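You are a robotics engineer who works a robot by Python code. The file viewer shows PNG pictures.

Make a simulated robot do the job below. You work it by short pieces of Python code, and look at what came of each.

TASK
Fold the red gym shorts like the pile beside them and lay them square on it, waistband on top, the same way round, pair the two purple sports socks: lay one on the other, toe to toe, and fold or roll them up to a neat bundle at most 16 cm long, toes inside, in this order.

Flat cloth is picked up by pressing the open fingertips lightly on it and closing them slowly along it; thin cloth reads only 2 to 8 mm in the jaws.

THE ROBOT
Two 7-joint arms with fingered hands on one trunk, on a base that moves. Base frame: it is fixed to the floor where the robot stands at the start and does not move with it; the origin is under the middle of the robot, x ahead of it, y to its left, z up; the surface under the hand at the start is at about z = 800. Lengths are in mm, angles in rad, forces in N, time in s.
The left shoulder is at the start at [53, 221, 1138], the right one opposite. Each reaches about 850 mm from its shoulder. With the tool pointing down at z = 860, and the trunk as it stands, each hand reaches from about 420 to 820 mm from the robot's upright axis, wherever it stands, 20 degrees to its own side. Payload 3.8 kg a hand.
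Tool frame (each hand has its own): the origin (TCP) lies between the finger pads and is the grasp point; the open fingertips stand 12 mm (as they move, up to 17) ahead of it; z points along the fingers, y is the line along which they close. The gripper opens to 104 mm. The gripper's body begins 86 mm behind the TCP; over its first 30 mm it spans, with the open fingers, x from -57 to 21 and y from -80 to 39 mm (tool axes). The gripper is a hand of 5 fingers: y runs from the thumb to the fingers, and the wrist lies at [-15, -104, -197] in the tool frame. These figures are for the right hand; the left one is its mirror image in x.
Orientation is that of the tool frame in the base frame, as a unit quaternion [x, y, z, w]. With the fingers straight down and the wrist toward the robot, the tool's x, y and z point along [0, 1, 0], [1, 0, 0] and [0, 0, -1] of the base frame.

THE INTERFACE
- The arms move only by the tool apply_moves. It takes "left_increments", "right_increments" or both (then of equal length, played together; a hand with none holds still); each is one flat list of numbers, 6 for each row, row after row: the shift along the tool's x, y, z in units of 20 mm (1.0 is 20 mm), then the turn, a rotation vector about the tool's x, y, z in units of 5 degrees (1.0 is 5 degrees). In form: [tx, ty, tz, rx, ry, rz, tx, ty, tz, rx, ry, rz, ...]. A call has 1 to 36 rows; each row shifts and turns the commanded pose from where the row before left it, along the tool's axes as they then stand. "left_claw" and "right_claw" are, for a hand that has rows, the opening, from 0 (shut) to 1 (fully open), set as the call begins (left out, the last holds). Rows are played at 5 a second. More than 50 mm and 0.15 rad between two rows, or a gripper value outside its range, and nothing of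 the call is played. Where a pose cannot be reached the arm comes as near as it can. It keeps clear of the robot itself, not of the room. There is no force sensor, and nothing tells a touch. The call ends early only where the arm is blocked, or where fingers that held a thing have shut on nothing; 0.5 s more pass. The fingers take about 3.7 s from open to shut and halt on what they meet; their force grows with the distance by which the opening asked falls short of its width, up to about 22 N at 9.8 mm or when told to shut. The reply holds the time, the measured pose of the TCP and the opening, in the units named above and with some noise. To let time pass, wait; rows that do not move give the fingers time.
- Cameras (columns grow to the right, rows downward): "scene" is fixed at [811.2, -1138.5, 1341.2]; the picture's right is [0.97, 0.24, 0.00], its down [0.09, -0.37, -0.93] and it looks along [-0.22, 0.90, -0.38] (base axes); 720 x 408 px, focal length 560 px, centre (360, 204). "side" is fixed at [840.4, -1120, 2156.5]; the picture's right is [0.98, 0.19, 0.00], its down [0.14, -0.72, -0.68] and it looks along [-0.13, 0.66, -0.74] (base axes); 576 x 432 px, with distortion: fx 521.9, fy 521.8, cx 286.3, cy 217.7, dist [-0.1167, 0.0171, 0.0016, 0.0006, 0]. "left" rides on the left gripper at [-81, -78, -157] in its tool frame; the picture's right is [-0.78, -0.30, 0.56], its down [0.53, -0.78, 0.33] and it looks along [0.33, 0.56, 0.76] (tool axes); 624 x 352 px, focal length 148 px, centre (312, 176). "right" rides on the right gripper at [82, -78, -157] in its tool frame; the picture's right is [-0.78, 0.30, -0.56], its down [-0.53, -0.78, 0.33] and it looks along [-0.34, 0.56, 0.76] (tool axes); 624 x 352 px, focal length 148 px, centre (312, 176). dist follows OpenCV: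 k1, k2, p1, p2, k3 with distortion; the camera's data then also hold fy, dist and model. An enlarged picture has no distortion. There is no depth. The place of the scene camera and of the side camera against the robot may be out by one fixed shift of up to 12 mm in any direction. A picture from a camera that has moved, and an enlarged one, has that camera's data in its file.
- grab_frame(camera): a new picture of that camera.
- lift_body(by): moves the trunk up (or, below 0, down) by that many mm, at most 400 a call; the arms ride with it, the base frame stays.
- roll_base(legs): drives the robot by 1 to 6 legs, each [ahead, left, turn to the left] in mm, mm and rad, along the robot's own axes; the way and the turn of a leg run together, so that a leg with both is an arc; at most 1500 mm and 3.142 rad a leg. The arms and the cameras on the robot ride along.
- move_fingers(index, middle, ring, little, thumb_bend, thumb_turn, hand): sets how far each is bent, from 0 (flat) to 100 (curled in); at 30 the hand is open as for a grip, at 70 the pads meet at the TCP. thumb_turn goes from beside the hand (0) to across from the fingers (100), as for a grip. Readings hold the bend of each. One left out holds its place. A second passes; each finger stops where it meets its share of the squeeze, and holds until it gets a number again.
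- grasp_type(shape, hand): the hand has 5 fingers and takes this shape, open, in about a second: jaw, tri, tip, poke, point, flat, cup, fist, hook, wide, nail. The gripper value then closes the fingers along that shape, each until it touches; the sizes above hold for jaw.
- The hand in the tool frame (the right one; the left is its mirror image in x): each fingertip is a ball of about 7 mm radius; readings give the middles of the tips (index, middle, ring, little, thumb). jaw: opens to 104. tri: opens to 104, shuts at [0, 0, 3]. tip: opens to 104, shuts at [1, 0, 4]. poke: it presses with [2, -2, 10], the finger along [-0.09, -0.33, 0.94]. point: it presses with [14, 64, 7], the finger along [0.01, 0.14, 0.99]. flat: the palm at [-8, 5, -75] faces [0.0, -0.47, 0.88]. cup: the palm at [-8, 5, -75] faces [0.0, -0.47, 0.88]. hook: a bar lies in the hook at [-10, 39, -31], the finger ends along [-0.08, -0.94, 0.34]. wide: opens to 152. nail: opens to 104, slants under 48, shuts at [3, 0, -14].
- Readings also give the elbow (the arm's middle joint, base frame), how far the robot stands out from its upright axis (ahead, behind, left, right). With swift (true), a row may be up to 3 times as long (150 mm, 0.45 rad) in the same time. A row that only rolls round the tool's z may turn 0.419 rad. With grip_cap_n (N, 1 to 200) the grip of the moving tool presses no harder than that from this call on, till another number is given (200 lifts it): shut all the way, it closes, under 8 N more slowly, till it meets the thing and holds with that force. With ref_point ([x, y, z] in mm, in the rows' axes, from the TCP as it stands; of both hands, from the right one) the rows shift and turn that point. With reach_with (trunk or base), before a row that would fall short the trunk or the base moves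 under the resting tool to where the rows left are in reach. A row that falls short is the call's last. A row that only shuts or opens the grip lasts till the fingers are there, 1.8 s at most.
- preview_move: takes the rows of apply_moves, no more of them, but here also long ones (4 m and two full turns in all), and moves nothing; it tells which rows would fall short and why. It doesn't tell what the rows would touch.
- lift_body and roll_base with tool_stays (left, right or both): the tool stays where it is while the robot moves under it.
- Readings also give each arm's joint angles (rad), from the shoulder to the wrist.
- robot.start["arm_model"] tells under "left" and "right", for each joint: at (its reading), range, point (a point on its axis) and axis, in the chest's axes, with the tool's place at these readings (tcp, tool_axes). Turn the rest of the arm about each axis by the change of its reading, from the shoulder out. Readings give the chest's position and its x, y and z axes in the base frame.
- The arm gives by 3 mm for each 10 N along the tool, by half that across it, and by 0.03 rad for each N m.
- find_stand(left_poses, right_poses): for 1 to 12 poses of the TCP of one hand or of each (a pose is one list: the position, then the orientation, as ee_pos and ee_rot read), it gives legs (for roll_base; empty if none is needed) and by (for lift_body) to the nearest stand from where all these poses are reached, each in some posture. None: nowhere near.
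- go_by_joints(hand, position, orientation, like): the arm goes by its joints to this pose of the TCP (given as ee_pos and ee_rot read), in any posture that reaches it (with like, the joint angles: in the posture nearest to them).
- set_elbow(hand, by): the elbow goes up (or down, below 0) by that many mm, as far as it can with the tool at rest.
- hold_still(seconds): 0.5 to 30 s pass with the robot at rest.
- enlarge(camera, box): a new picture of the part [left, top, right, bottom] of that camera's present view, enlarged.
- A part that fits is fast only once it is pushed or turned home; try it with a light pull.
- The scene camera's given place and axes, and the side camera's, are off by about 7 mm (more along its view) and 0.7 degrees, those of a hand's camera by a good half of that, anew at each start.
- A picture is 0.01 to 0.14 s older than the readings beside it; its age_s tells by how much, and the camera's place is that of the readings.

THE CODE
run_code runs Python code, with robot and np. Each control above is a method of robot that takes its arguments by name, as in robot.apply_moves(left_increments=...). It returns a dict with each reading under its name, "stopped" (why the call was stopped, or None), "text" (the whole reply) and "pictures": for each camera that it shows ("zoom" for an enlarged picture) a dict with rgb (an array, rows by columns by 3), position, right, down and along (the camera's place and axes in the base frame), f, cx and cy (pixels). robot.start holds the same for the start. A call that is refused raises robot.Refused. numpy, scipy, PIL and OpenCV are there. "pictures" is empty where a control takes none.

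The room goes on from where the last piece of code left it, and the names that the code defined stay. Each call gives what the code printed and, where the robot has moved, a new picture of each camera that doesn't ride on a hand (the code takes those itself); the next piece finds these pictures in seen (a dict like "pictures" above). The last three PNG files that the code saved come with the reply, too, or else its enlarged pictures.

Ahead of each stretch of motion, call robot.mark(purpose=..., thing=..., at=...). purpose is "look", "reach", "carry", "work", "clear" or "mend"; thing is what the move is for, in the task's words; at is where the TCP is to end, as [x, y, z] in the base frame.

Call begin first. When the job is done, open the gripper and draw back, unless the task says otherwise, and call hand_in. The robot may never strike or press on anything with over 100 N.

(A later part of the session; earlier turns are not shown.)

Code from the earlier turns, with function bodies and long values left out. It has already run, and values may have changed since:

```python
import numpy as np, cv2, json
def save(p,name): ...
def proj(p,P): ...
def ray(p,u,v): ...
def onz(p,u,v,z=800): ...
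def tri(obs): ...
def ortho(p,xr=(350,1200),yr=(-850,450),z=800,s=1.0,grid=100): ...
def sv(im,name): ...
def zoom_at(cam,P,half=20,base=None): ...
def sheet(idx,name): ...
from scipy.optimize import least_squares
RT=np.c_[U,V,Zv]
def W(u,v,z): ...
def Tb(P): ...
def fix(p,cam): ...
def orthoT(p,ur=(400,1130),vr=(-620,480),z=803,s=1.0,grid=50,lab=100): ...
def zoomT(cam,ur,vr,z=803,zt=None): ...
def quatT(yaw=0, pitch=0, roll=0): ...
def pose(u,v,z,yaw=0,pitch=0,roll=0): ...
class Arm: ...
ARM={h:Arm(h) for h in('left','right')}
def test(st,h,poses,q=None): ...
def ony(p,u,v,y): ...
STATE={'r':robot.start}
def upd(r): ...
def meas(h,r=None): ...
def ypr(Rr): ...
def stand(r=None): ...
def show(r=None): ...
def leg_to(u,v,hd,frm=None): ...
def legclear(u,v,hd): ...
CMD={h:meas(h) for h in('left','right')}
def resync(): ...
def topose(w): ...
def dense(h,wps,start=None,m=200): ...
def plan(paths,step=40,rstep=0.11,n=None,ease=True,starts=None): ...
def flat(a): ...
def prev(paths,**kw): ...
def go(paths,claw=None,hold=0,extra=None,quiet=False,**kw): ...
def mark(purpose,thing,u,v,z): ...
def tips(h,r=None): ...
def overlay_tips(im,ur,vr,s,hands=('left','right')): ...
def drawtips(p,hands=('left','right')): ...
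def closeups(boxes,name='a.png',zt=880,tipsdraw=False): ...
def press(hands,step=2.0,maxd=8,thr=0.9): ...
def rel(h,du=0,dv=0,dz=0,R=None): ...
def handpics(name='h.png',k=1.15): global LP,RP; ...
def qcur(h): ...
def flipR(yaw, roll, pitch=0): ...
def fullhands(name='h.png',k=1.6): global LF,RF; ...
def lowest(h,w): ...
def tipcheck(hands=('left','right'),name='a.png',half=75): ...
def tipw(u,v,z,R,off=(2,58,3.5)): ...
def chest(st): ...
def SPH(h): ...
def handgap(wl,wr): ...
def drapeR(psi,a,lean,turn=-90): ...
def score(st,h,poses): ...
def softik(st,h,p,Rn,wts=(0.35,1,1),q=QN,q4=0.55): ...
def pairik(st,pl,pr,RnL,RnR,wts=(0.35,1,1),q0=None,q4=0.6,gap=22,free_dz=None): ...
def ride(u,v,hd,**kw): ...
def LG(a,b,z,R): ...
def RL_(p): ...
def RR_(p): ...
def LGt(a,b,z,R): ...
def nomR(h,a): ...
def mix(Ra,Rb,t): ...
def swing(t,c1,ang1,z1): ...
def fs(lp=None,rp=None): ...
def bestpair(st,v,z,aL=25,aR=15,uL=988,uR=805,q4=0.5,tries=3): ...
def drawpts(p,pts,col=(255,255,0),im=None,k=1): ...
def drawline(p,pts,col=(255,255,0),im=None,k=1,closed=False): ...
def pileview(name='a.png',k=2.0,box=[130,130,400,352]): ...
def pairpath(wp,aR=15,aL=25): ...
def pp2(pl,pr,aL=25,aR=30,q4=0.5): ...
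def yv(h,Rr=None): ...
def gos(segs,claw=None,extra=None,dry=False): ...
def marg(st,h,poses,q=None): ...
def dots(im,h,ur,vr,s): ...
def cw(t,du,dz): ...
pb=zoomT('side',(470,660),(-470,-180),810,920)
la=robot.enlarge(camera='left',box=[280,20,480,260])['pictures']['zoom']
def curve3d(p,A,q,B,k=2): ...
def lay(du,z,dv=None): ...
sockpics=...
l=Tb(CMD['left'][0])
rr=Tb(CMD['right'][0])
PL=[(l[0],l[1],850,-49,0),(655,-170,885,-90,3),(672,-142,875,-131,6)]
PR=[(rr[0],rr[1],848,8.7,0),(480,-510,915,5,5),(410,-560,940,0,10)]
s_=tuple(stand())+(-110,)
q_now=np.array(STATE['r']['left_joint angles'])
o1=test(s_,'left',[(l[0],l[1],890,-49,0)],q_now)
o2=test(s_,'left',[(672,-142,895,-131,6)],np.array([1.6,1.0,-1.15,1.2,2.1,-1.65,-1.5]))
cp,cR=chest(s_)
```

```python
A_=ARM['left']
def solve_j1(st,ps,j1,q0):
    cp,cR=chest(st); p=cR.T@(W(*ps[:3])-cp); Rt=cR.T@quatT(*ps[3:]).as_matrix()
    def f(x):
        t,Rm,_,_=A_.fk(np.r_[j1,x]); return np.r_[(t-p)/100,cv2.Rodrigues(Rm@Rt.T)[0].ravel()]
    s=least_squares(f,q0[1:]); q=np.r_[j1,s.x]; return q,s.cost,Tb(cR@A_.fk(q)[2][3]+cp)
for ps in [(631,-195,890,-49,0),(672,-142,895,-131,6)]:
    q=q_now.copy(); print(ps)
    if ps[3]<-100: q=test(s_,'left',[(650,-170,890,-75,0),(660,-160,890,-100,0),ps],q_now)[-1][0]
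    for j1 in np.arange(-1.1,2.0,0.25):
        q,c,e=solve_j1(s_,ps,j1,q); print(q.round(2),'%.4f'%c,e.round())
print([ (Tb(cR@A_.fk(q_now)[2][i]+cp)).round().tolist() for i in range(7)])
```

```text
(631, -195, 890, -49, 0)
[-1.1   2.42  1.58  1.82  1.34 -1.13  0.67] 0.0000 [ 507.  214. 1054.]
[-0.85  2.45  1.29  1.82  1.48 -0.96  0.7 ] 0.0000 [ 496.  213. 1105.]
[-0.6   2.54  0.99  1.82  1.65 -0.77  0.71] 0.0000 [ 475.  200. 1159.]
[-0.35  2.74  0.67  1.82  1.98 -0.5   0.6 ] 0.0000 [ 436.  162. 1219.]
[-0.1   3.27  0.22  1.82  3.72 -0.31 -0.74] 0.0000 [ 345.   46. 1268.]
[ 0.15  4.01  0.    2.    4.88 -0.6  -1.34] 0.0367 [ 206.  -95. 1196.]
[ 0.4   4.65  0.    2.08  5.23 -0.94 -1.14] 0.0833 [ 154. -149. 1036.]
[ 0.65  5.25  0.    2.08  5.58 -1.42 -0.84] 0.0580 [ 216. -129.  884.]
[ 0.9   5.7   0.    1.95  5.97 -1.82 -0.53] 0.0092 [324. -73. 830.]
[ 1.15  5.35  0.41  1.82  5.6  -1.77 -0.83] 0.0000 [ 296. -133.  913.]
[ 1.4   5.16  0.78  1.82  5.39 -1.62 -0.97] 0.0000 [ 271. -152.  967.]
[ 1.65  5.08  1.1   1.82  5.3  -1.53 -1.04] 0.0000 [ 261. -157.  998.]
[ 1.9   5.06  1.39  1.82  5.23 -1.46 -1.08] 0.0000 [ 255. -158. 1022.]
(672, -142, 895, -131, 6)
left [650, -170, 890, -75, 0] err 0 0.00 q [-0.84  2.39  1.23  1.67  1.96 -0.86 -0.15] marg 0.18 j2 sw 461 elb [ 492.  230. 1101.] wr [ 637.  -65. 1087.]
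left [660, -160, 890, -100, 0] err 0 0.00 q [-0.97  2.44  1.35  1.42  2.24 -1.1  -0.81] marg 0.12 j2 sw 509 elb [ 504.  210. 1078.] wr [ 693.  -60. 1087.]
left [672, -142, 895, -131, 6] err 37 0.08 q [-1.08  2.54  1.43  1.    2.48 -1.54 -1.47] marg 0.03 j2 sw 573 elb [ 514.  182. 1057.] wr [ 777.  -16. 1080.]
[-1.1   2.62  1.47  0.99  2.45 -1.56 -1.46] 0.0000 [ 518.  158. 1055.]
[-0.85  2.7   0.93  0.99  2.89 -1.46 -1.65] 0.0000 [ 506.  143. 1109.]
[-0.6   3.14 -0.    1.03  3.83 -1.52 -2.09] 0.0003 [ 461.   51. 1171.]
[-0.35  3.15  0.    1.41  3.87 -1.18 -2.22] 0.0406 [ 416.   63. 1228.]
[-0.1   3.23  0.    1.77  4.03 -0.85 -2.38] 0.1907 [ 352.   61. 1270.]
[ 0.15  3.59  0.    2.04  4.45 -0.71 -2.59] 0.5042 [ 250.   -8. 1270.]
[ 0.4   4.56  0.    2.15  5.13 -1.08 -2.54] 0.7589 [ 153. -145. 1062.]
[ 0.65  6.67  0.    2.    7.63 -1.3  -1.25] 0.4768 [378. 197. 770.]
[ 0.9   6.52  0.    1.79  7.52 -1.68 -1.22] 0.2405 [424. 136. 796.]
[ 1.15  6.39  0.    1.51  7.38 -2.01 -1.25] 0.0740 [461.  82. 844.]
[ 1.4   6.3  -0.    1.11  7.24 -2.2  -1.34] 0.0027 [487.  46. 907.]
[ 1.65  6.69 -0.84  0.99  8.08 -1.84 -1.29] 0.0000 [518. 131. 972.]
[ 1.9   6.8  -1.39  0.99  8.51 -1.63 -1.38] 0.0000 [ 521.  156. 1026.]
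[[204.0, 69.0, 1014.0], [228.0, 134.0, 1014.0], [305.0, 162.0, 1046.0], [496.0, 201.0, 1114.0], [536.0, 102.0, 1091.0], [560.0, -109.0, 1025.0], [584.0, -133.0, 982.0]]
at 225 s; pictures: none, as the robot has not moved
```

```python
def marg2(st,poses,q):
    cp,cR=chest(st); out=[]
    for ps in poses:
        p=W(*ps[:3]); Rt=quatT(*ps[3:]).as_matrix()
        q,ep,er,P_=A_.ik(cR.T@(p-cp),cR.T@Rt,q)
        mg=np.minimum(q-A_.rng[:,0],A_.rng[:,1]-q); mg[3]=min(mg[3],q[3]-0.45)
        out.append(mg.min() if ep<2 and er<0.02 else -ep/100-er)
    return np.array(out)
FP=[(640,-180,880,-70,0),(660,-160,880,-100,3),(672,-142,815,-131,6),(640,-180,880,-131,20),(600,-220,830,-131,10),(528,-308,950,-110,10),(535,-450,840,-83,5),(530,-315,825,-100,5),(535,-390,930,-90,15),(540,-500,850,-85,10)]
res=[]
for u in (70,100,130):
  for v in (-80,-140,-200,-260):
    for hd in (-25,-35,-45,-55):
        if np.hypot(482-u,-213-v)<345: continue
        m=marg2((u,v,hd,-110),FP,q_now); res.append((round(m.min(),2),(u,v,hd),m.round(2).tolist()))
res.sort(reverse=True)
for x in res[:12]: print(x,legclear(*x[1]))
```

```text
(np.float64(0.15), (70, -80, -55), [0.28, 0.47, 0.35, 0.37, 0.57, 0.36, 0.35, 0.24, 0.32, 0.15]) [329, 111, 374, 343, 313, 342]
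(np.float64(0.15), (70, -200, -45), [0.32, 0.38, 0.26, 0.25, 0.43, 0.29, 0.3, 0.15, 0.19, 0.3]) [422, 84, 291, 245, 199, 211]
(np.float64(0.14), (100, -80, -55), [0.18, 0.45, 0.34, 0.37, 0.51, 0.26, 0.33, 0.15, 0.23, 0.14]) [310, 85, 357, 326, 296, 328]
(np.float64(0.14), (70, -260, -35), [0.41, 0.46, 0.37, 0.26, 0.5, 0.34, 0.3, 0.2, 0.22, 0.14]) [455, 88, 255, 196, 135, 141]
(np.float64(0.13), (70, -140, -55), [0.27, 0.33, 0.2, 0.21, 0.39, 0.27, 0.32, 0.13, 0.19, 0.44]) [376, 87, 325, 294, 264, 290]
(np.float64(0.09), (100, -260, -35), [0.3, 0.43, 0.33, 0.29, 0.49, 0.24, 0.21, 0.09, 0.12, 0.11]) [446, 58, 231, 171, 112, 129]
(np.float64(0.08), (70, -260, -45), [0.36, 0.25, 0.12, 0.08, 0.27, 0.26, 0.16, 0.11, 0.12, 0.26]) [474, 69, 248, 202, 156, 164]
(np.float64(0.07), (70, -200, -55), [0.3, 0.21, 0.08, 0.07, 0.26, 0.22, 0.17, 0.07, 0.1, 0.27]) [424, 62, 276, 245, 215, 238]
(np.float64(0.06), (130, -80, -55), [0.07, 0.33, 0.33, 0.38, 0.39, 0.18, 0.3, 0.06, 0.16, 0.12]) [291, 61, 340, 309, 280, 317]
(np.float64(0.05), (100, -200, -45), [0.21, 0.36, 0.24, 0.24, 0.43, 0.19, 0.21, 0.05, 0.1, 0.31]) [407, 54, 270, 224, 178, 197]
(np.float64(0.04), (100, -140, -45), [0.21, 0.49, 0.42, 0.44, 0.54, 0.27, 0.14, 0.14, 0.22, 0.04]) [355, 73, 312, 266, 223, 252]
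(np.float64(0.04), (100, -140, -55), [0.16, 0.31, 0.19, 0.22, 0.4, 0.17, 0.24, 0.04, 0.1, 0.36]) [358, 59, 308, 277, 247, 275]
at 225 s; pictures: none, as the robot has not moved
```

```python
show()
l=Tb(CMD['left'][0]); rr=Tb(CMD['right'][0])
PL=[(l[0],l[1],850,-48,0),(645,-175,930,-62,0)]
PR=[(rr[0],rr[1],848,8.7,0),(420,-555,935,0,10)]
r=prev({'left':PL,'right':PR},step=35,rstep=0.12)
if 'every row' in r['text']:
    mark('clear','purple sports socks',645,-175,930)
    r=go({'left':PL,'right':PR},claw={'left':0.5,'right':0.5},step=35,rstep=0.12); show()
    sockpics()
```

```text
t 225.0 stand [ 69.5 -41.4 -20. ] trunk [-106.0, 350.0] chest [111.9, -84.5, 1021.6]
left [ 630.6 -196.1  817. ] ypr [-47.3   0.    0.1] w 43.8 q [-0.8   2.5   1.07  1.89  1.33 -0.79  0.92] elb [ 508.  201. 1106.]
right [ 541.4 -455.9  814.8] ypr [ 8.8 -0.2 -0.2] w 36.8 q [ 1.67  1.18 -1.3   1.9   1.37 -1.03  0.23] elb [ 123. -571.  987.]
9 rows: every row is in reach
left fingertips at the last pose, as now bent (base frame): [[596.0, -335.0, 926.0], [612.0, -330.0, 926.0], [627.0, -326.0, 930.0], [642.0, -325.0, 942.0], [585.0, -277.0, 927.0]]
right fingertips at the last pose, as now bent (base frame): [[321.0, -630.0, 934.0], [318.0, -646.0, 934.0], [309.0, -662.0, 937.0], [306.0, -677.0, 950.0], [271.0, -625.0, 927.0]]
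left n 9 at [ 644.  -176.2  930.3] err [-1.  -1.2  0.3] rot err [-0.  -0.3 -0.1] w 51.7 bend [50.0, 50.0, 50.0, 50.0, 50.0, 100.0] trunk 350.0
right n 9 at [ 420.  -554.9  934.7] err [ 0.   0.1 -0.3] rot err [ 0.1 -0.1 -0.1] w 51.0 bend [50.0, 50.0, 50.0, 50.0, 52.0, 100.0] trunk 350.0
t 227.4 stand [ 69.5 -41.4 -20. ] trunk [-106.0, 350.0] chest [112.5, -84.9, 1020.8]
left [ 644.  -176.2  930.3] ypr [-62.1   0.1   0.2] w 51.7 q [-0.72  2.39  1.25  1.76  1.79 -0.93  0.27] elb [ 493.  233. 1120.]
right [ 420.  -554.9  934.7] ypr [-0.2 10.1  0.1] w 51.0 q [ 1.77  1.74 -1.15  2.09  1.73 -1.    0.03] elb [ -34. -547. 1023.]
at 227 s; pictures: scene, side, a.png, b.png, c.png
```

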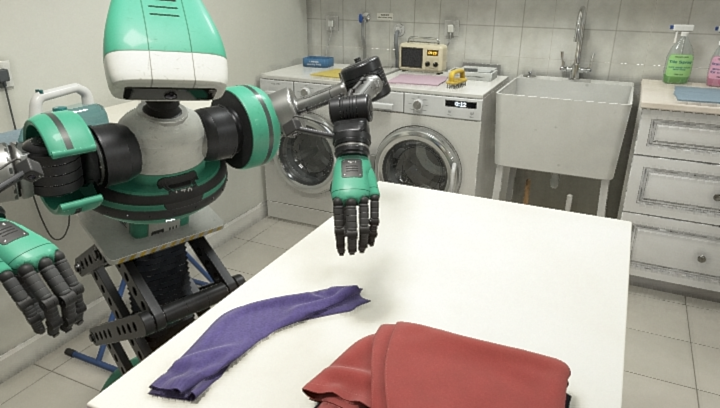

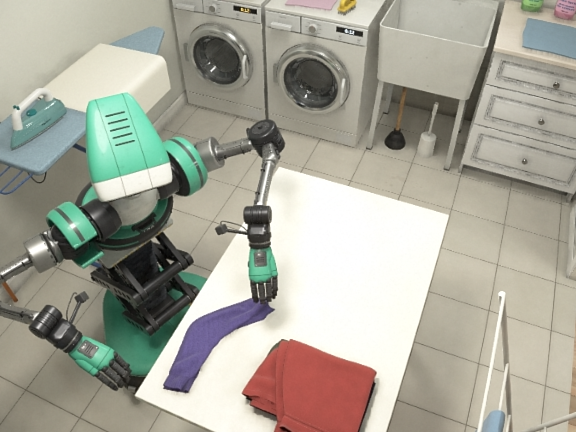

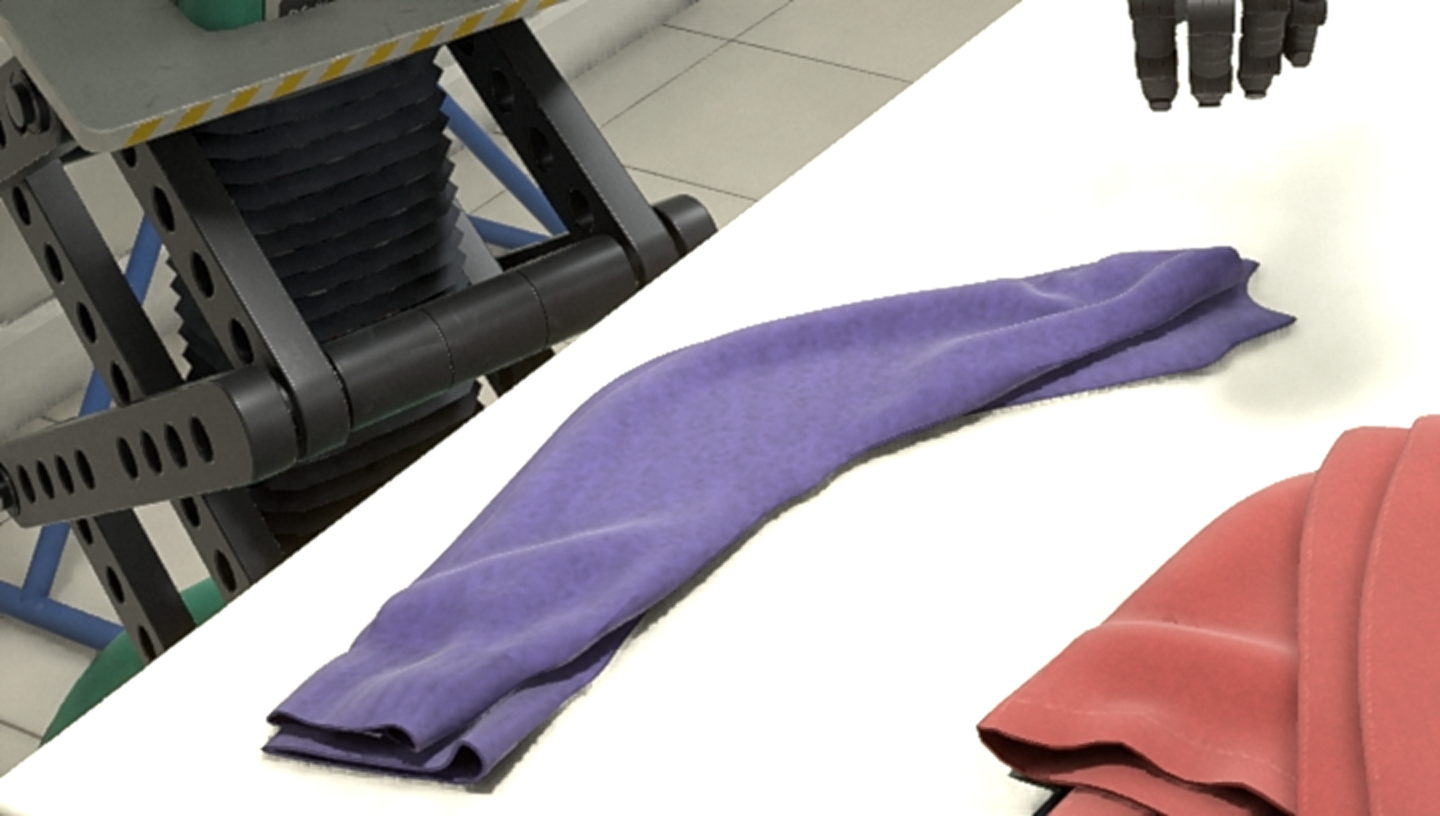

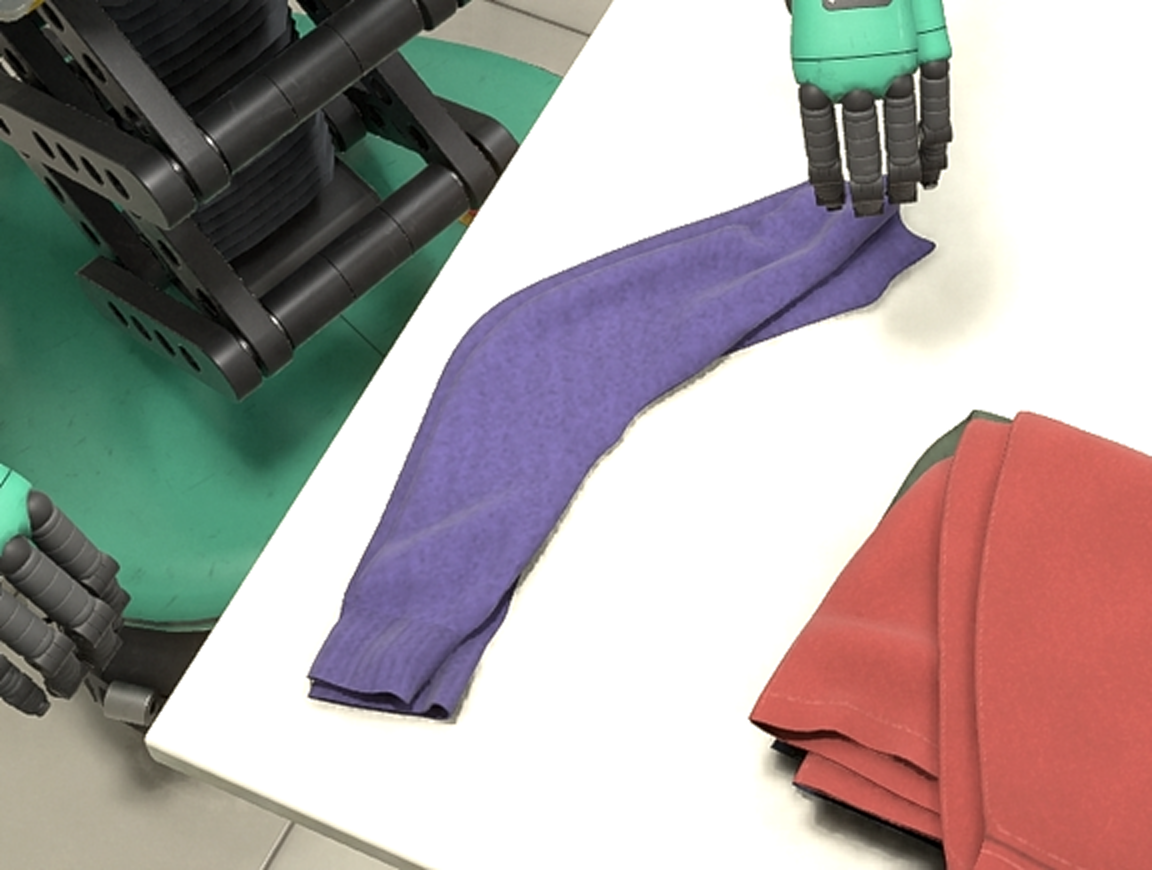

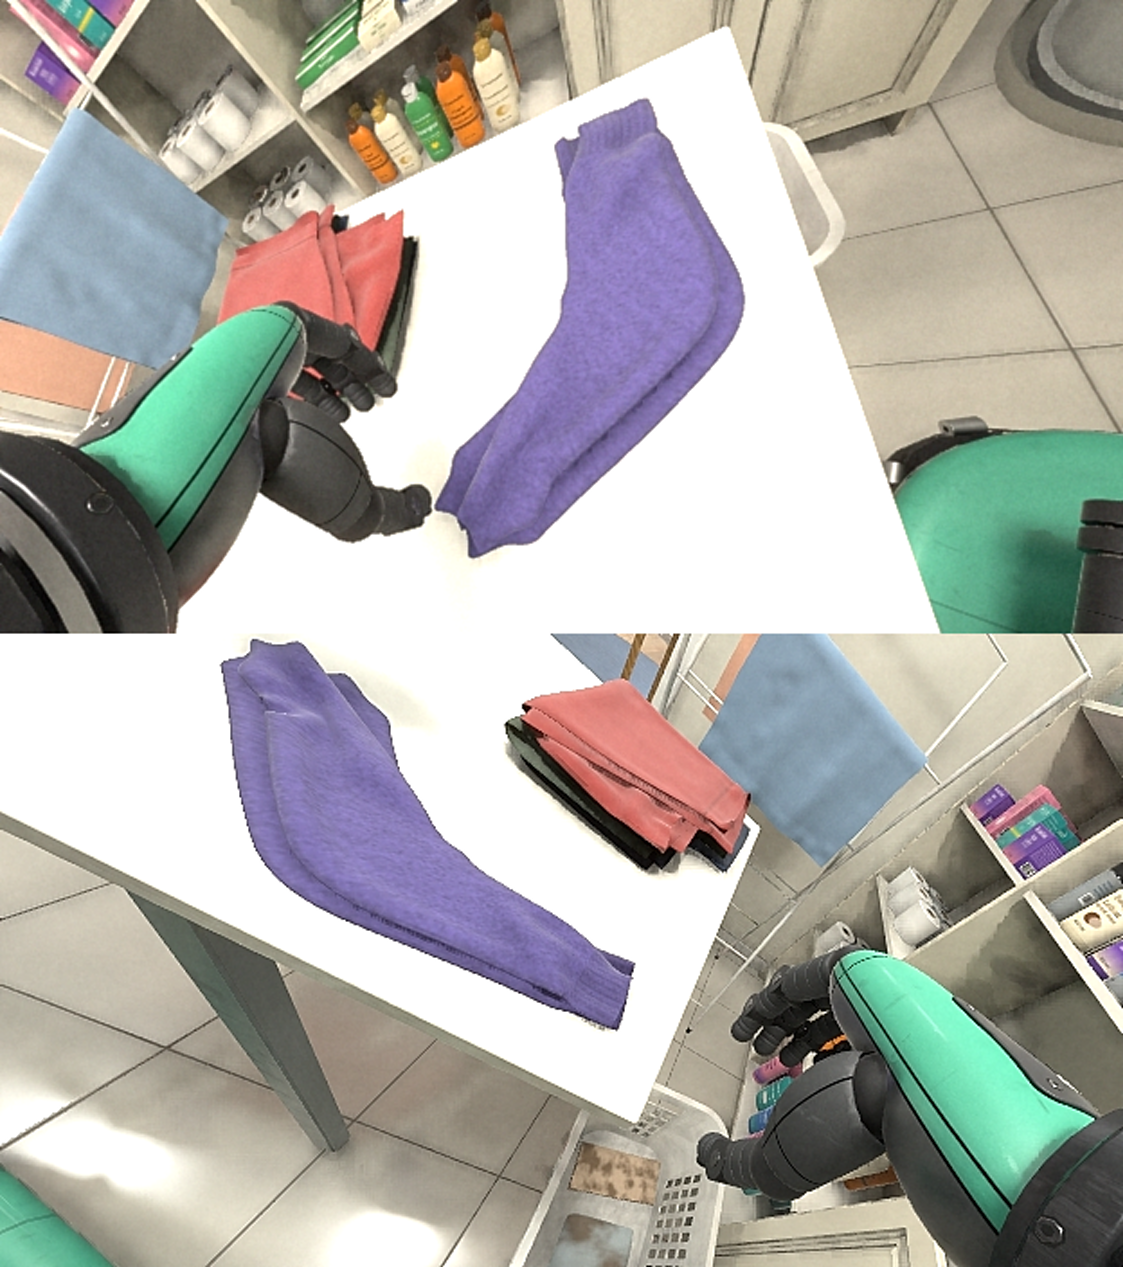

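```python
A=orthoT(la,(440,730),(-530,-80),806,2.6,25,50); B=orthoT(pb,(440,730),(-530,-80),806,2.6,25,50)
sv(np.vstack([A,B]),'a.png')
zt=zoomT('scene',(610,700),(-220,-110),800,830); sv(cv2.resize(zt['rgb'],None,fx=1.8,fy=1.8,interpolation=cv2.INTER_CUBIC),'b.png')
zl=robot.enlarge(camera='left',box=[290,190,390,270])['pictures']['zoom']; sv(cv2.resize(np.clip(zl['rgb']*1.2,0,255).astype(np.uint8),None,fx=1.8,fy=1.8,interpolation=cv2.INTER_CUBIC),'c.png')
```

```text
at 227 s; pictures: a.png, b.png, c.png
```

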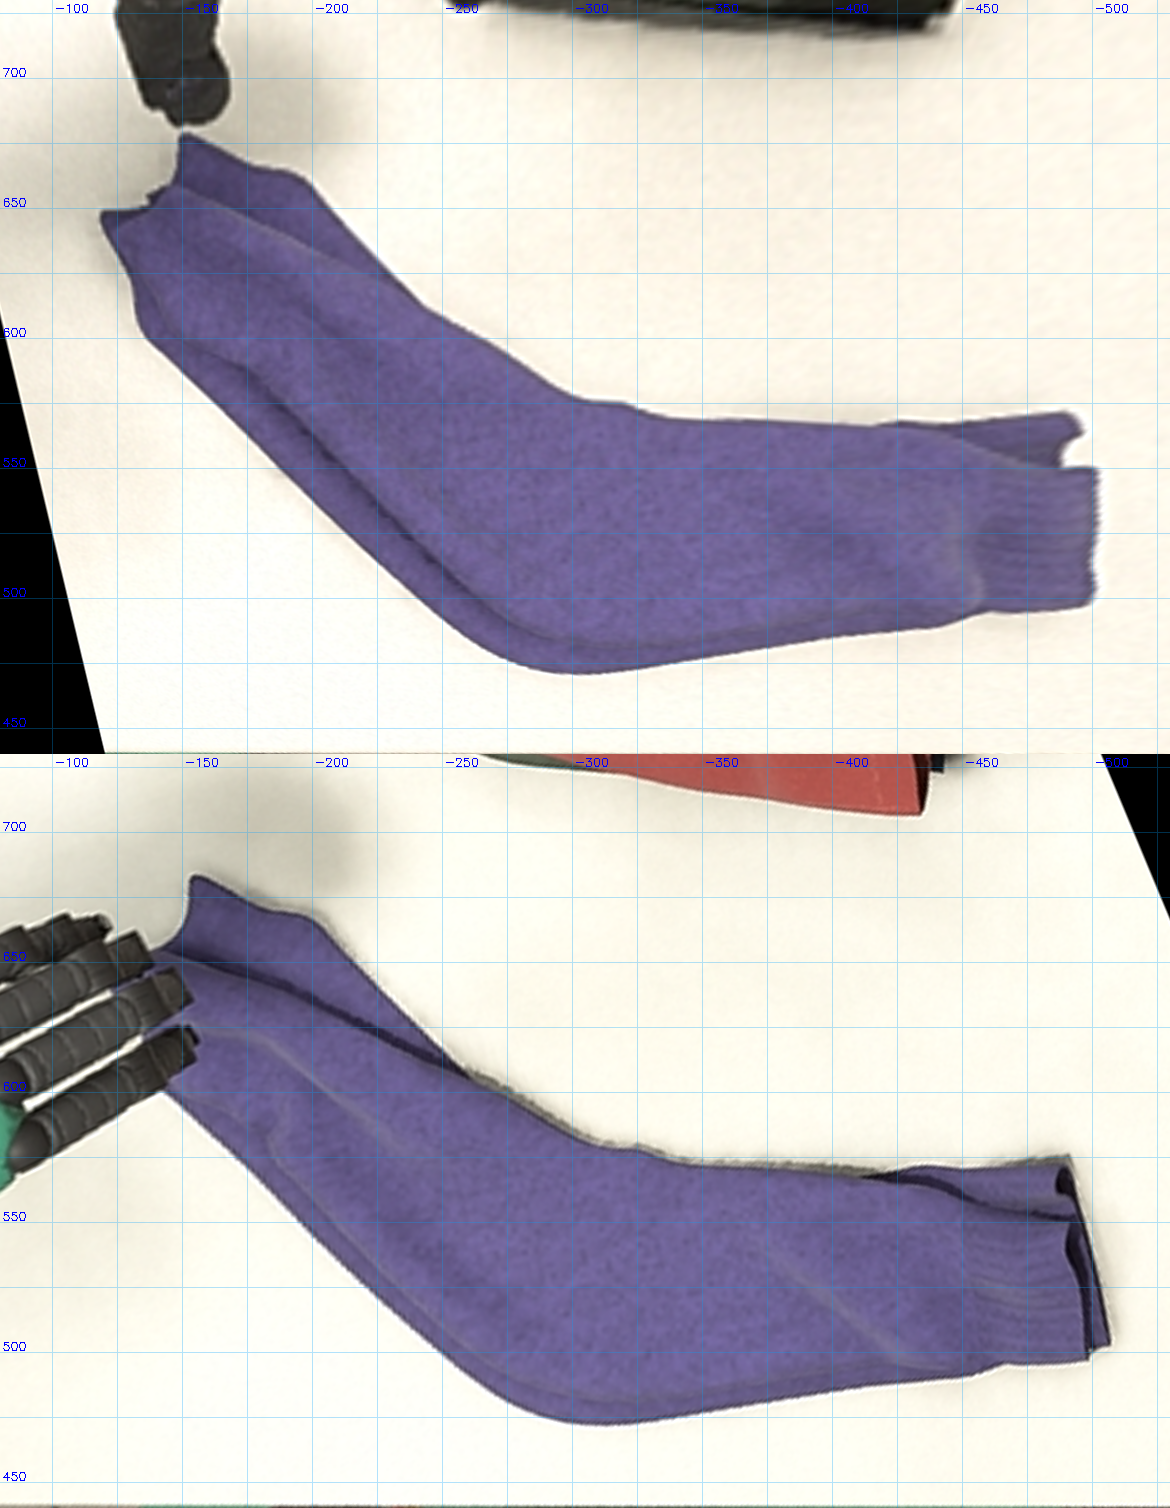

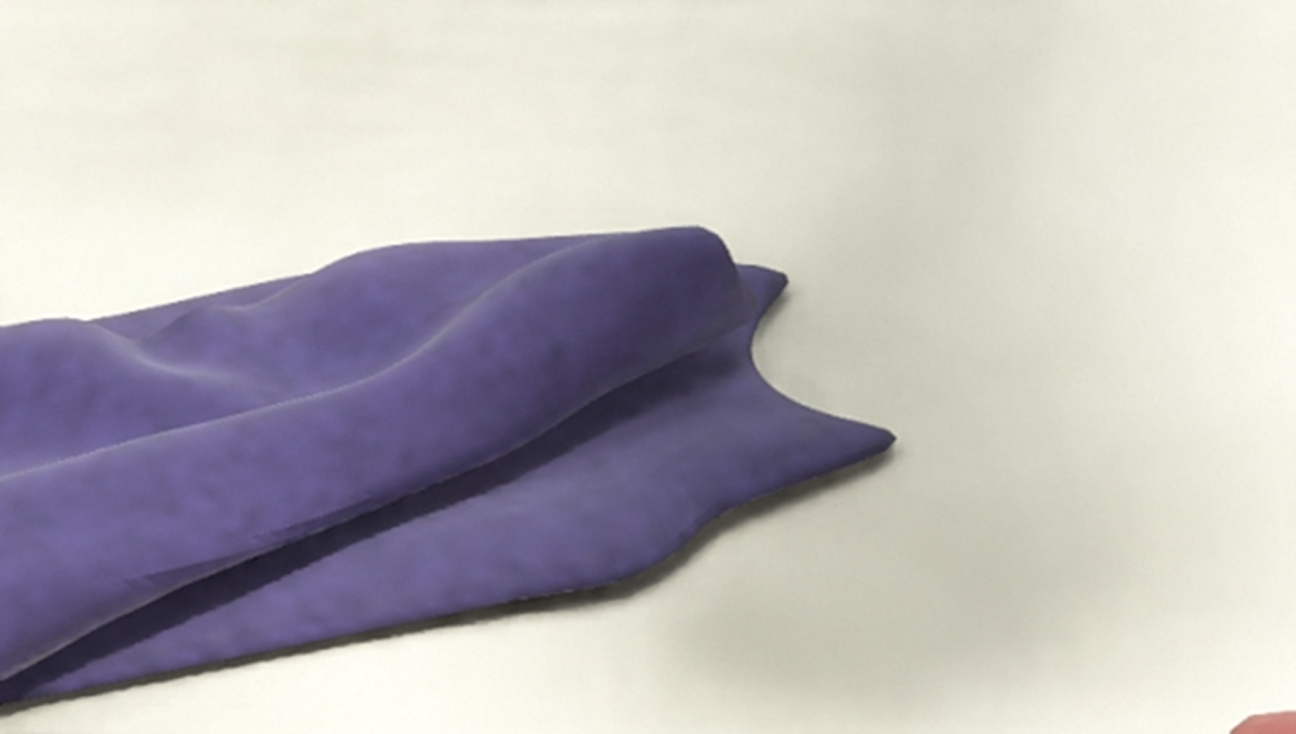

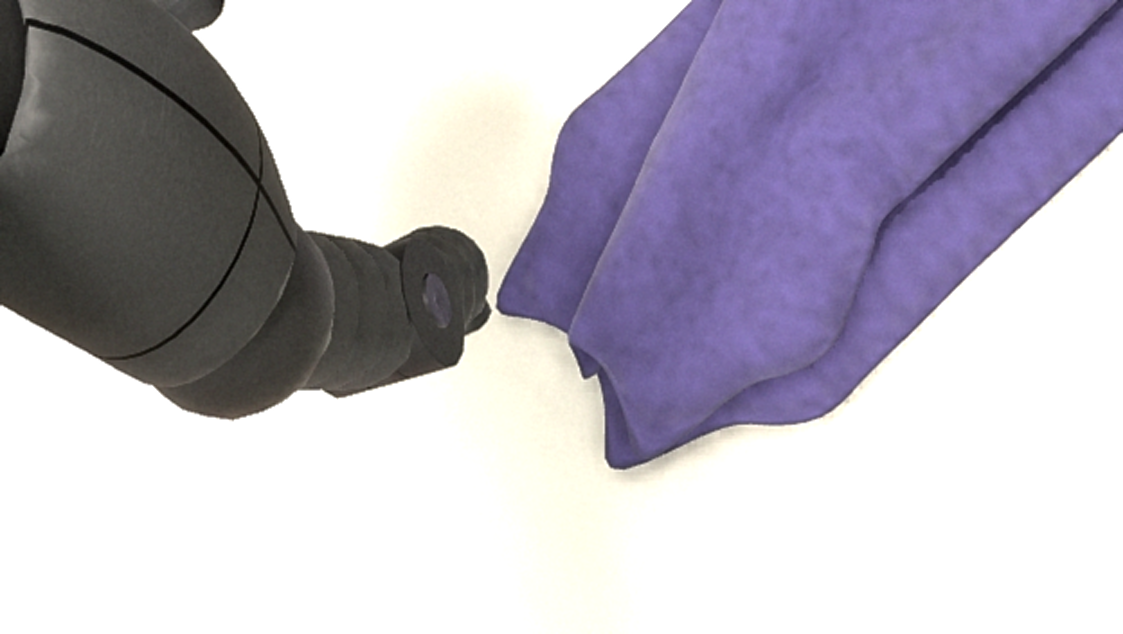

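```python
hv=(646,-152,890,-130,6)
s_=tuple(stand())+(-110,)
o2=test(s_,'left',[hv,(646,-152,815,-130,6),(600,-215,905,-125,20),(541,-282,975,-112,10),(532,-370,905,-98,0),(528,-430,838,-94,-5)],np.array([1.6,1.0,-1.15,1.2,2.1,-1.65,-1.5]))
p_,R_=topose(hv)
mark('reach','purple sports socks',*hv[:3])
try:
    r=upd(robot.go_by_joints(hand='left',position=flat(p_),orientation=flat(R_.as_quat()),like=[float(x) for x in o2[0][0]]))
    print(r['stopped'],r['text'][:300]); resync(); show()
except robot.Refused as e:
    print('refused',e)
```

```text
left [646, -152, 890, -130, 6] err 0 0.00 q [ 1.76  0.55 -1.17  1.16  2.07 -1.63 -1.24] marg 0.38 j6 sw 551 elb [519. 167. 995.] wr [ 738.  -66. 1075.]
left [646, -152, 815, -130, 6] err 0 0.00 q [ 1.63  0.57 -1.2   1.18  2.02 -1.53 -1.32] marg 0.47 j6 sw 548 elb [514. 173. 962.] wr [ 738.  -66. 1000.]
left [600, -215, 905, -125, 20] err 0 0.00 q [ 1.64  0.54 -1.06  1.3   2.15 -1.42 -1.09] marg 0.59 j6 sw 530 elb [516. 165. 965.] wr [ 707.  -88. 1055.]
left [541, -282, 975, -112, 10] err 0 0.00 q [ 1.87  0.43 -1.16  1.48  1.95 -1.27 -0.55] marg 0.74 j6 sw 499 elb [ 521.  131. 1024.] wr [ 606. -161. 1151.]
left [532, -370, 905, -98, 0] err 0 0.00 q [ 1.92  0.15 -1.37  1.3   1.7  -1.15 -0.23] marg 0.55 j2 sw 530 elb [ 508.   49. 1034.] wr [ 561. -269. 1102.]
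left [528, -430, 838, -94, -5] err 0 0.00 q [ 1.87 -0.12 -1.46  0.96  1.62 -1.12 -0.23] marg 0.28 j2 sw 577 elb [ 475.  -25. 1016.] wr [ 549. -344. 1044.]
None time_s: 232.3
left_ee_pos: [600.3, -282.7, 889.1]
left_ee_rot: [0.898, -0.437, -0.023, 0.047]
left_gripper_width: 51.7
left_shape: jaw
left_bend: [50.0, 50.0, 50.0, 50.0, 50.0, 100.0]
left_fingertips: [[-6.6, 33.1, 3.5], [10.6, 32.6, 3.9], [27.0, 33.1, -0.6], [41.6, 35.1, -12.2], [-0.7, -33.7, 3.0]]
t 232.3 stand [ 69.4 -41.4 -20. ] trunk [-106.0, 350.0] chest [111.4, -83.9, 1022.8]
left [ 646.  -151.7  889.1] ypr [-129.9    6.    -0. ] w 51.7 q [ 1.78  0.58 -1.18  1.22  2.09 -1.6  -1.2 ] elb [528. 175. 992.]
right [ 419.8 -554.5  934.1] ypr [-0.2 10.1  0.1] w 51.0 q [ 1.82  1.74 -1.21  2.09  1.72 -1.    0.03] elb [ -34. -547. 1022.]
at 232 s; pictures: scene, side
```

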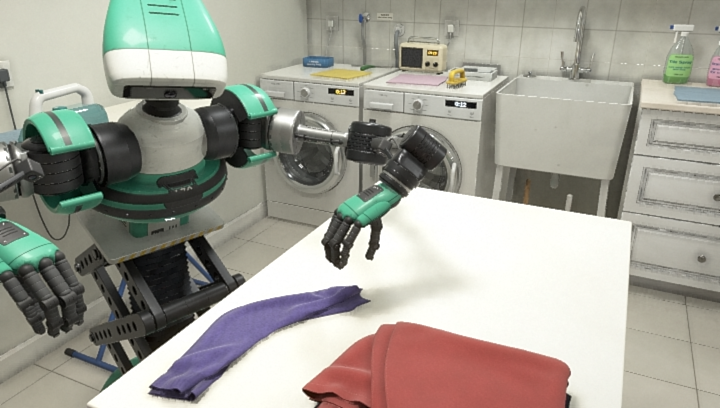

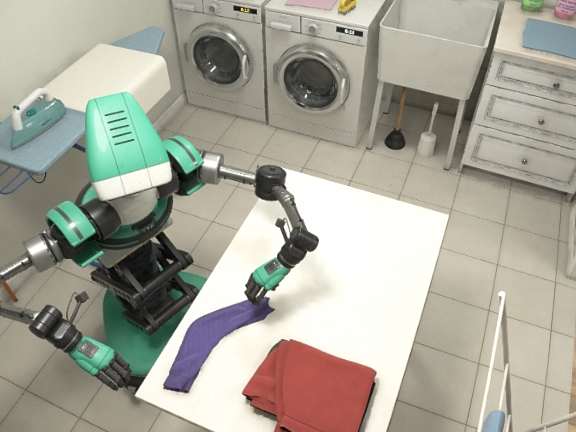

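```python
LP=robot.enlarge(camera='left',box=[250,120,450,300])['pictures']['zoom']
A=orthoT(LP,(570,710),(-240,-90),802,5.0,10,20); dots(A,'left',(570,710),(-240,-90),5)
sv(np.hstack([A,cv2.resize(LP['rgb'],None,fx=700/352,fy=700/352)[:700,200:1000]]),'a.png')
closeups([((580,700),(-230,-100))],'b.png',zt=900,tipsdraw=True)
print([Tb(t).round(0).tolist() for t in tips('left')])
```

```text
[[620.0, -173.0, 889.0], [633.0, -184.0, 889.0], [646.0, -194.0, 893.0], [656.0, -204.0, 905.0], [667.0, -126.0, 883.0]]
at 232 s; pictures: a.png, b.png
```

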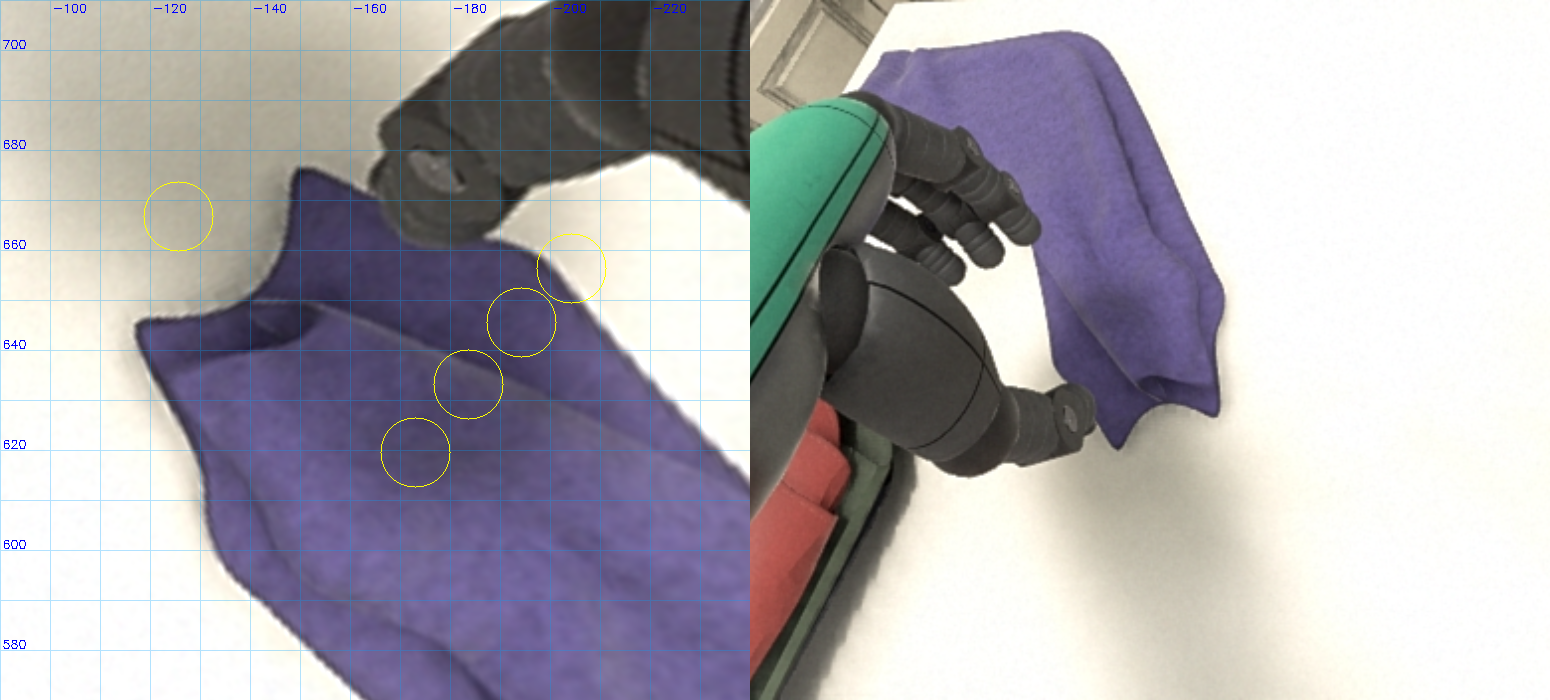

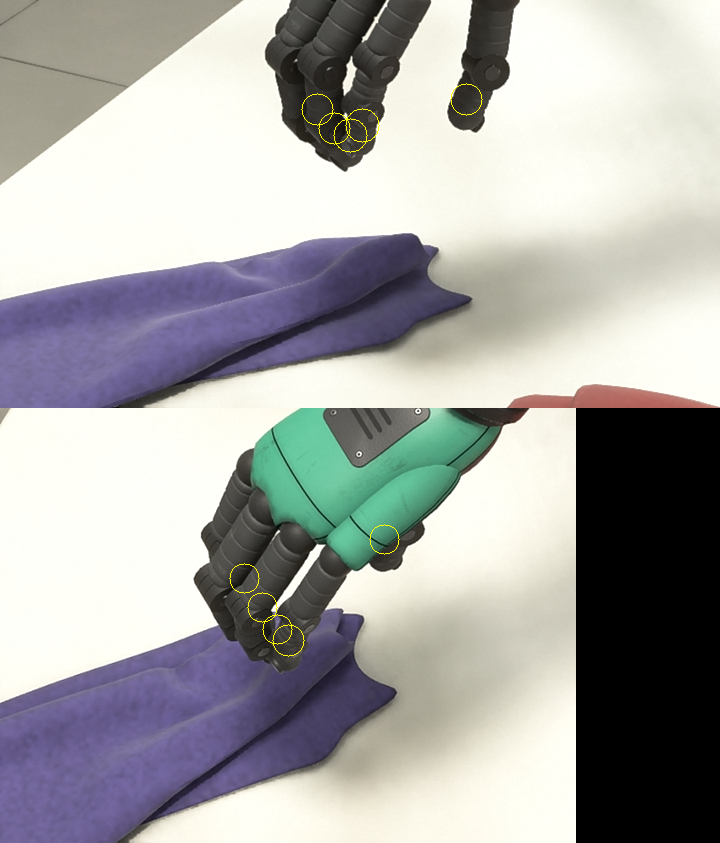

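```python
FP=[(646,-152,890,-130,6),(639,-153,815,-130,6),(622,-174,818,-130,10),(595,-205,900,-124,8),(541,-282,968,-112,-4),(533,-370,905,-99,-14),(530,-410,832,-94,-20),(528,-470,832,-94,12),(545,-285,820,-100,7),(535,-395,910,-90,-5),(532,-460,850,-80,-20),(532,-510,850,-80,12)]
qn=np.array(STATE['r']['left_joint angles'])
res=[]
for u in (70,90,110):
  for v in (-100,-130,-160,-190):
    for hd in (-20,-25,-30):
        m=marg2((u,v,hd,-110),FP,qn); res.append((round(m.min(),2),(u,v,hd),m.round(2).tolist()))
res.sort(reverse=True)
for x in res[:8]: print(x,legclear(*x[1])[1:])
```

```text
(np.float64(0.42), (90, -100, -30), [0.42, 0.56, 0.6, 0.61, 0.55, 0.59, 0.63, 0.86, 0.44, 0.73, 0.51, 0.73]) [140, 318, 263, 233, 266]
(np.float64(0.39), (110, -130, -25), [0.42, 0.55, 0.59, 0.6, 0.56, 0.61, 0.65, 0.79, 0.39, 0.75, 0.48, 0.69]) [116, 271, 218, 188, 219]
(np.float64(0.39), (70, -100, -30), [0.39, 0.52, 0.56, 0.58, 0.54, 0.59, 0.63, 0.86, 0.51, 0.72, 0.5, 0.73]) [157, 335, 277, 242, 276]
(np.float64(0.38), (110, -100, -30), [0.46, 0.6, 0.64, 0.64, 0.56, 0.59, 0.63, 0.81, 0.38, 0.73, 0.51, 0.72]) [123, 302, 249, 223, 257]
(np.float64(0.38), (90, -130, -25), [0.38, 0.51, 0.55, 0.57, 0.55, 0.6, 0.64, 0.82, 0.46, 0.74, 0.47, 0.7]) [134, 288, 231, 199, 226]
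(np.float64(0.38), (90, -130, -30), [0.4, 0.54, 0.59, 0.59, 0.53, 0.57, 0.62, 0.75, 0.38, 0.71, 0.59, 0.81]) [125, 301, 243, 206, 240]
(np.float64(0.37), (110, -160, -20), [0.37, 0.49, 0.54, 0.56, 0.56, 0.62, 0.62, 0.77, 0.41, 0.75, 0.45, 0.66]) [112, 242, 189, 153, 184]
(np.float64(0.36), (110, -100, -25), [0.44, 0.56, 0.61, 0.62, 0.58, 0.62, 0.54, 0.72, 0.46, 0.77, 0.36, 0.59]) [129, 288, 241, 213, 247]
at 232 s; pictures: none, as the robot has not moved
```

```python
mark('reach','purple sports socks',639,-153,822)
r=ride(95,-120,-25,tool_stays='both'); print(r['stopped']); show()
Rg=quatT(-130,6); th40=(-0.3,-27.5,3.0)
g=tipw(657,-132,818,Rg,th40); print(np.round(g[:3]))
r=go({'left':[g]},claw={'left':0.385},step=22)
LP=robot.enlarge(camera='left',box=[250,120,450,300])['pictures']['zoom']
A=orthoT(LP,(570,710),(-240,-90),802,5.0,10,20); dots(A,'left',(570,710),(-240,-90),5)
sv(np.hstack([A,cv2.resize(LP['rgb'],None,fx=700/352,fy=700/352)[:700,200:1000]]),'a.png')
closeups([((580,700),(-230,-100))],'b.png',zt=850)
```

```text
None
t 234.7 stand [  94.1 -118.6  -25.2] trunk [-107.0, 349.0] chest [117.0, -170.4, 1022.4]
left [ 645.4 -151.3  889.8] ypr [-129.8    6.     0.2] w 51.7 q [ 1.67  1.02 -1.1   1.6   2.17 -1.59 -1.17] elb [535. 180. 985.]
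right [ 420.1 -554.2  934.6] ypr [0.  9.9 0.1] w 51.0 q [ 1.81  1.65 -1.13  2.32  1.59 -1.03  0.31] elb [ -28. -628. 1022.]
[ 640. -153.  824.]
left n 6 at [ 639.9 -153.6  824.3] err [ 0.1 -0.7  0.4] rot err [-0.1  0.   0.2] w 40.7 bend [55.0, 55.0, 55.0, 54.0, 54.0, 100.0] trunk 349.0
at 237 s; pictures: scene, side, a.png, b.png
```

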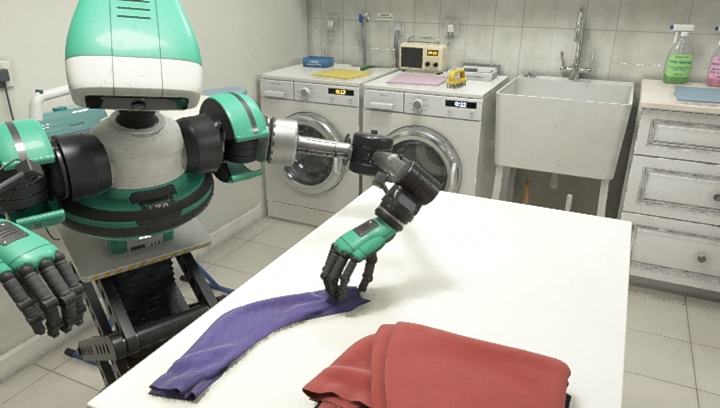

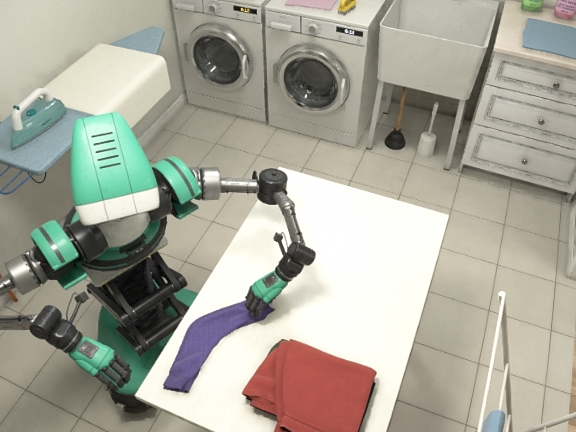

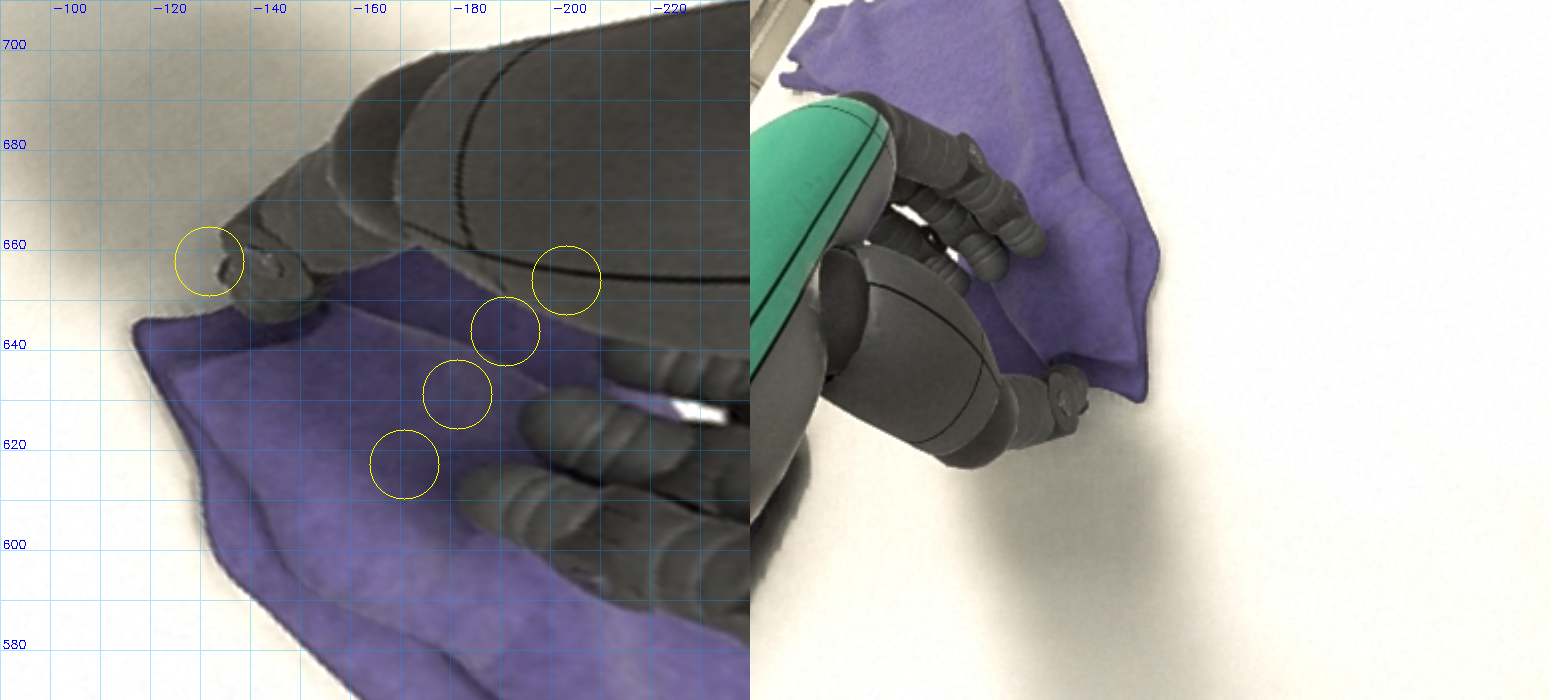

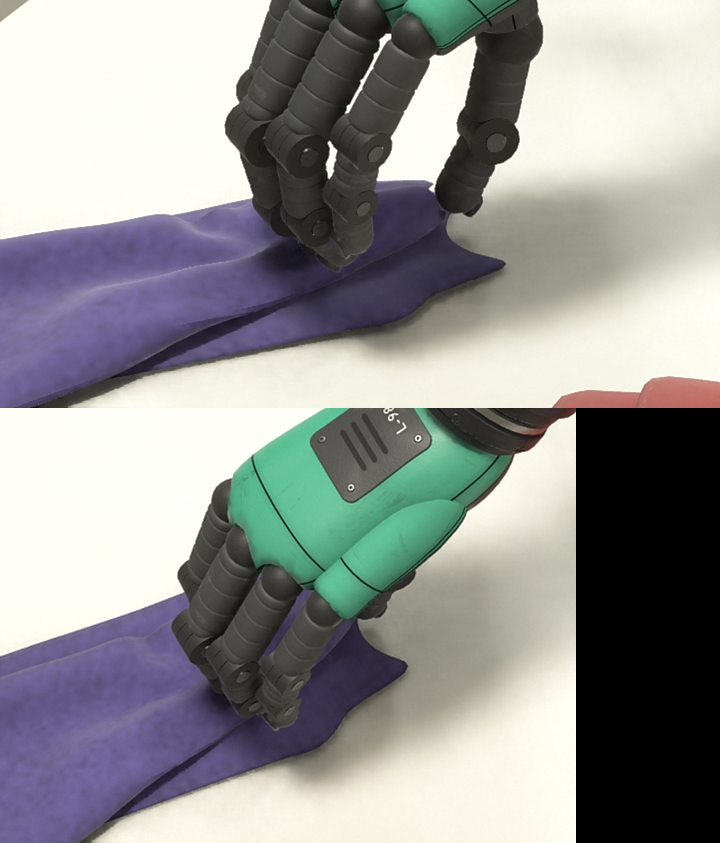

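```python
go({'left':[rel('left',0,0,-3)]},n=1,quiet=True)
press(['left'],step=2.0,maxd=8,thr=0.9)
closeups([((580,700),(-230,-100))],'b.png',zt=850)
```

```text
left z 819.8 give 0.1 rot [-0.1  0.   0.2] w 40.7 [55.0, 55.0, 55.0, 54.0, 54.0, 100.0]
left z 817.9 give 0.2 rot [-0.1  0.   0.2] w 40.6 [55.0, 55.0, 55.0, 54.0, 54.0, 100.0]
left z 817.5 give 1.8 rot [-0.2 -0.2  0.2] w 40.7 [55.0, 55.0, 55.0, 54.0, 54.0, 100.0]
at 240 s; pictures: scene, side, b.png
```

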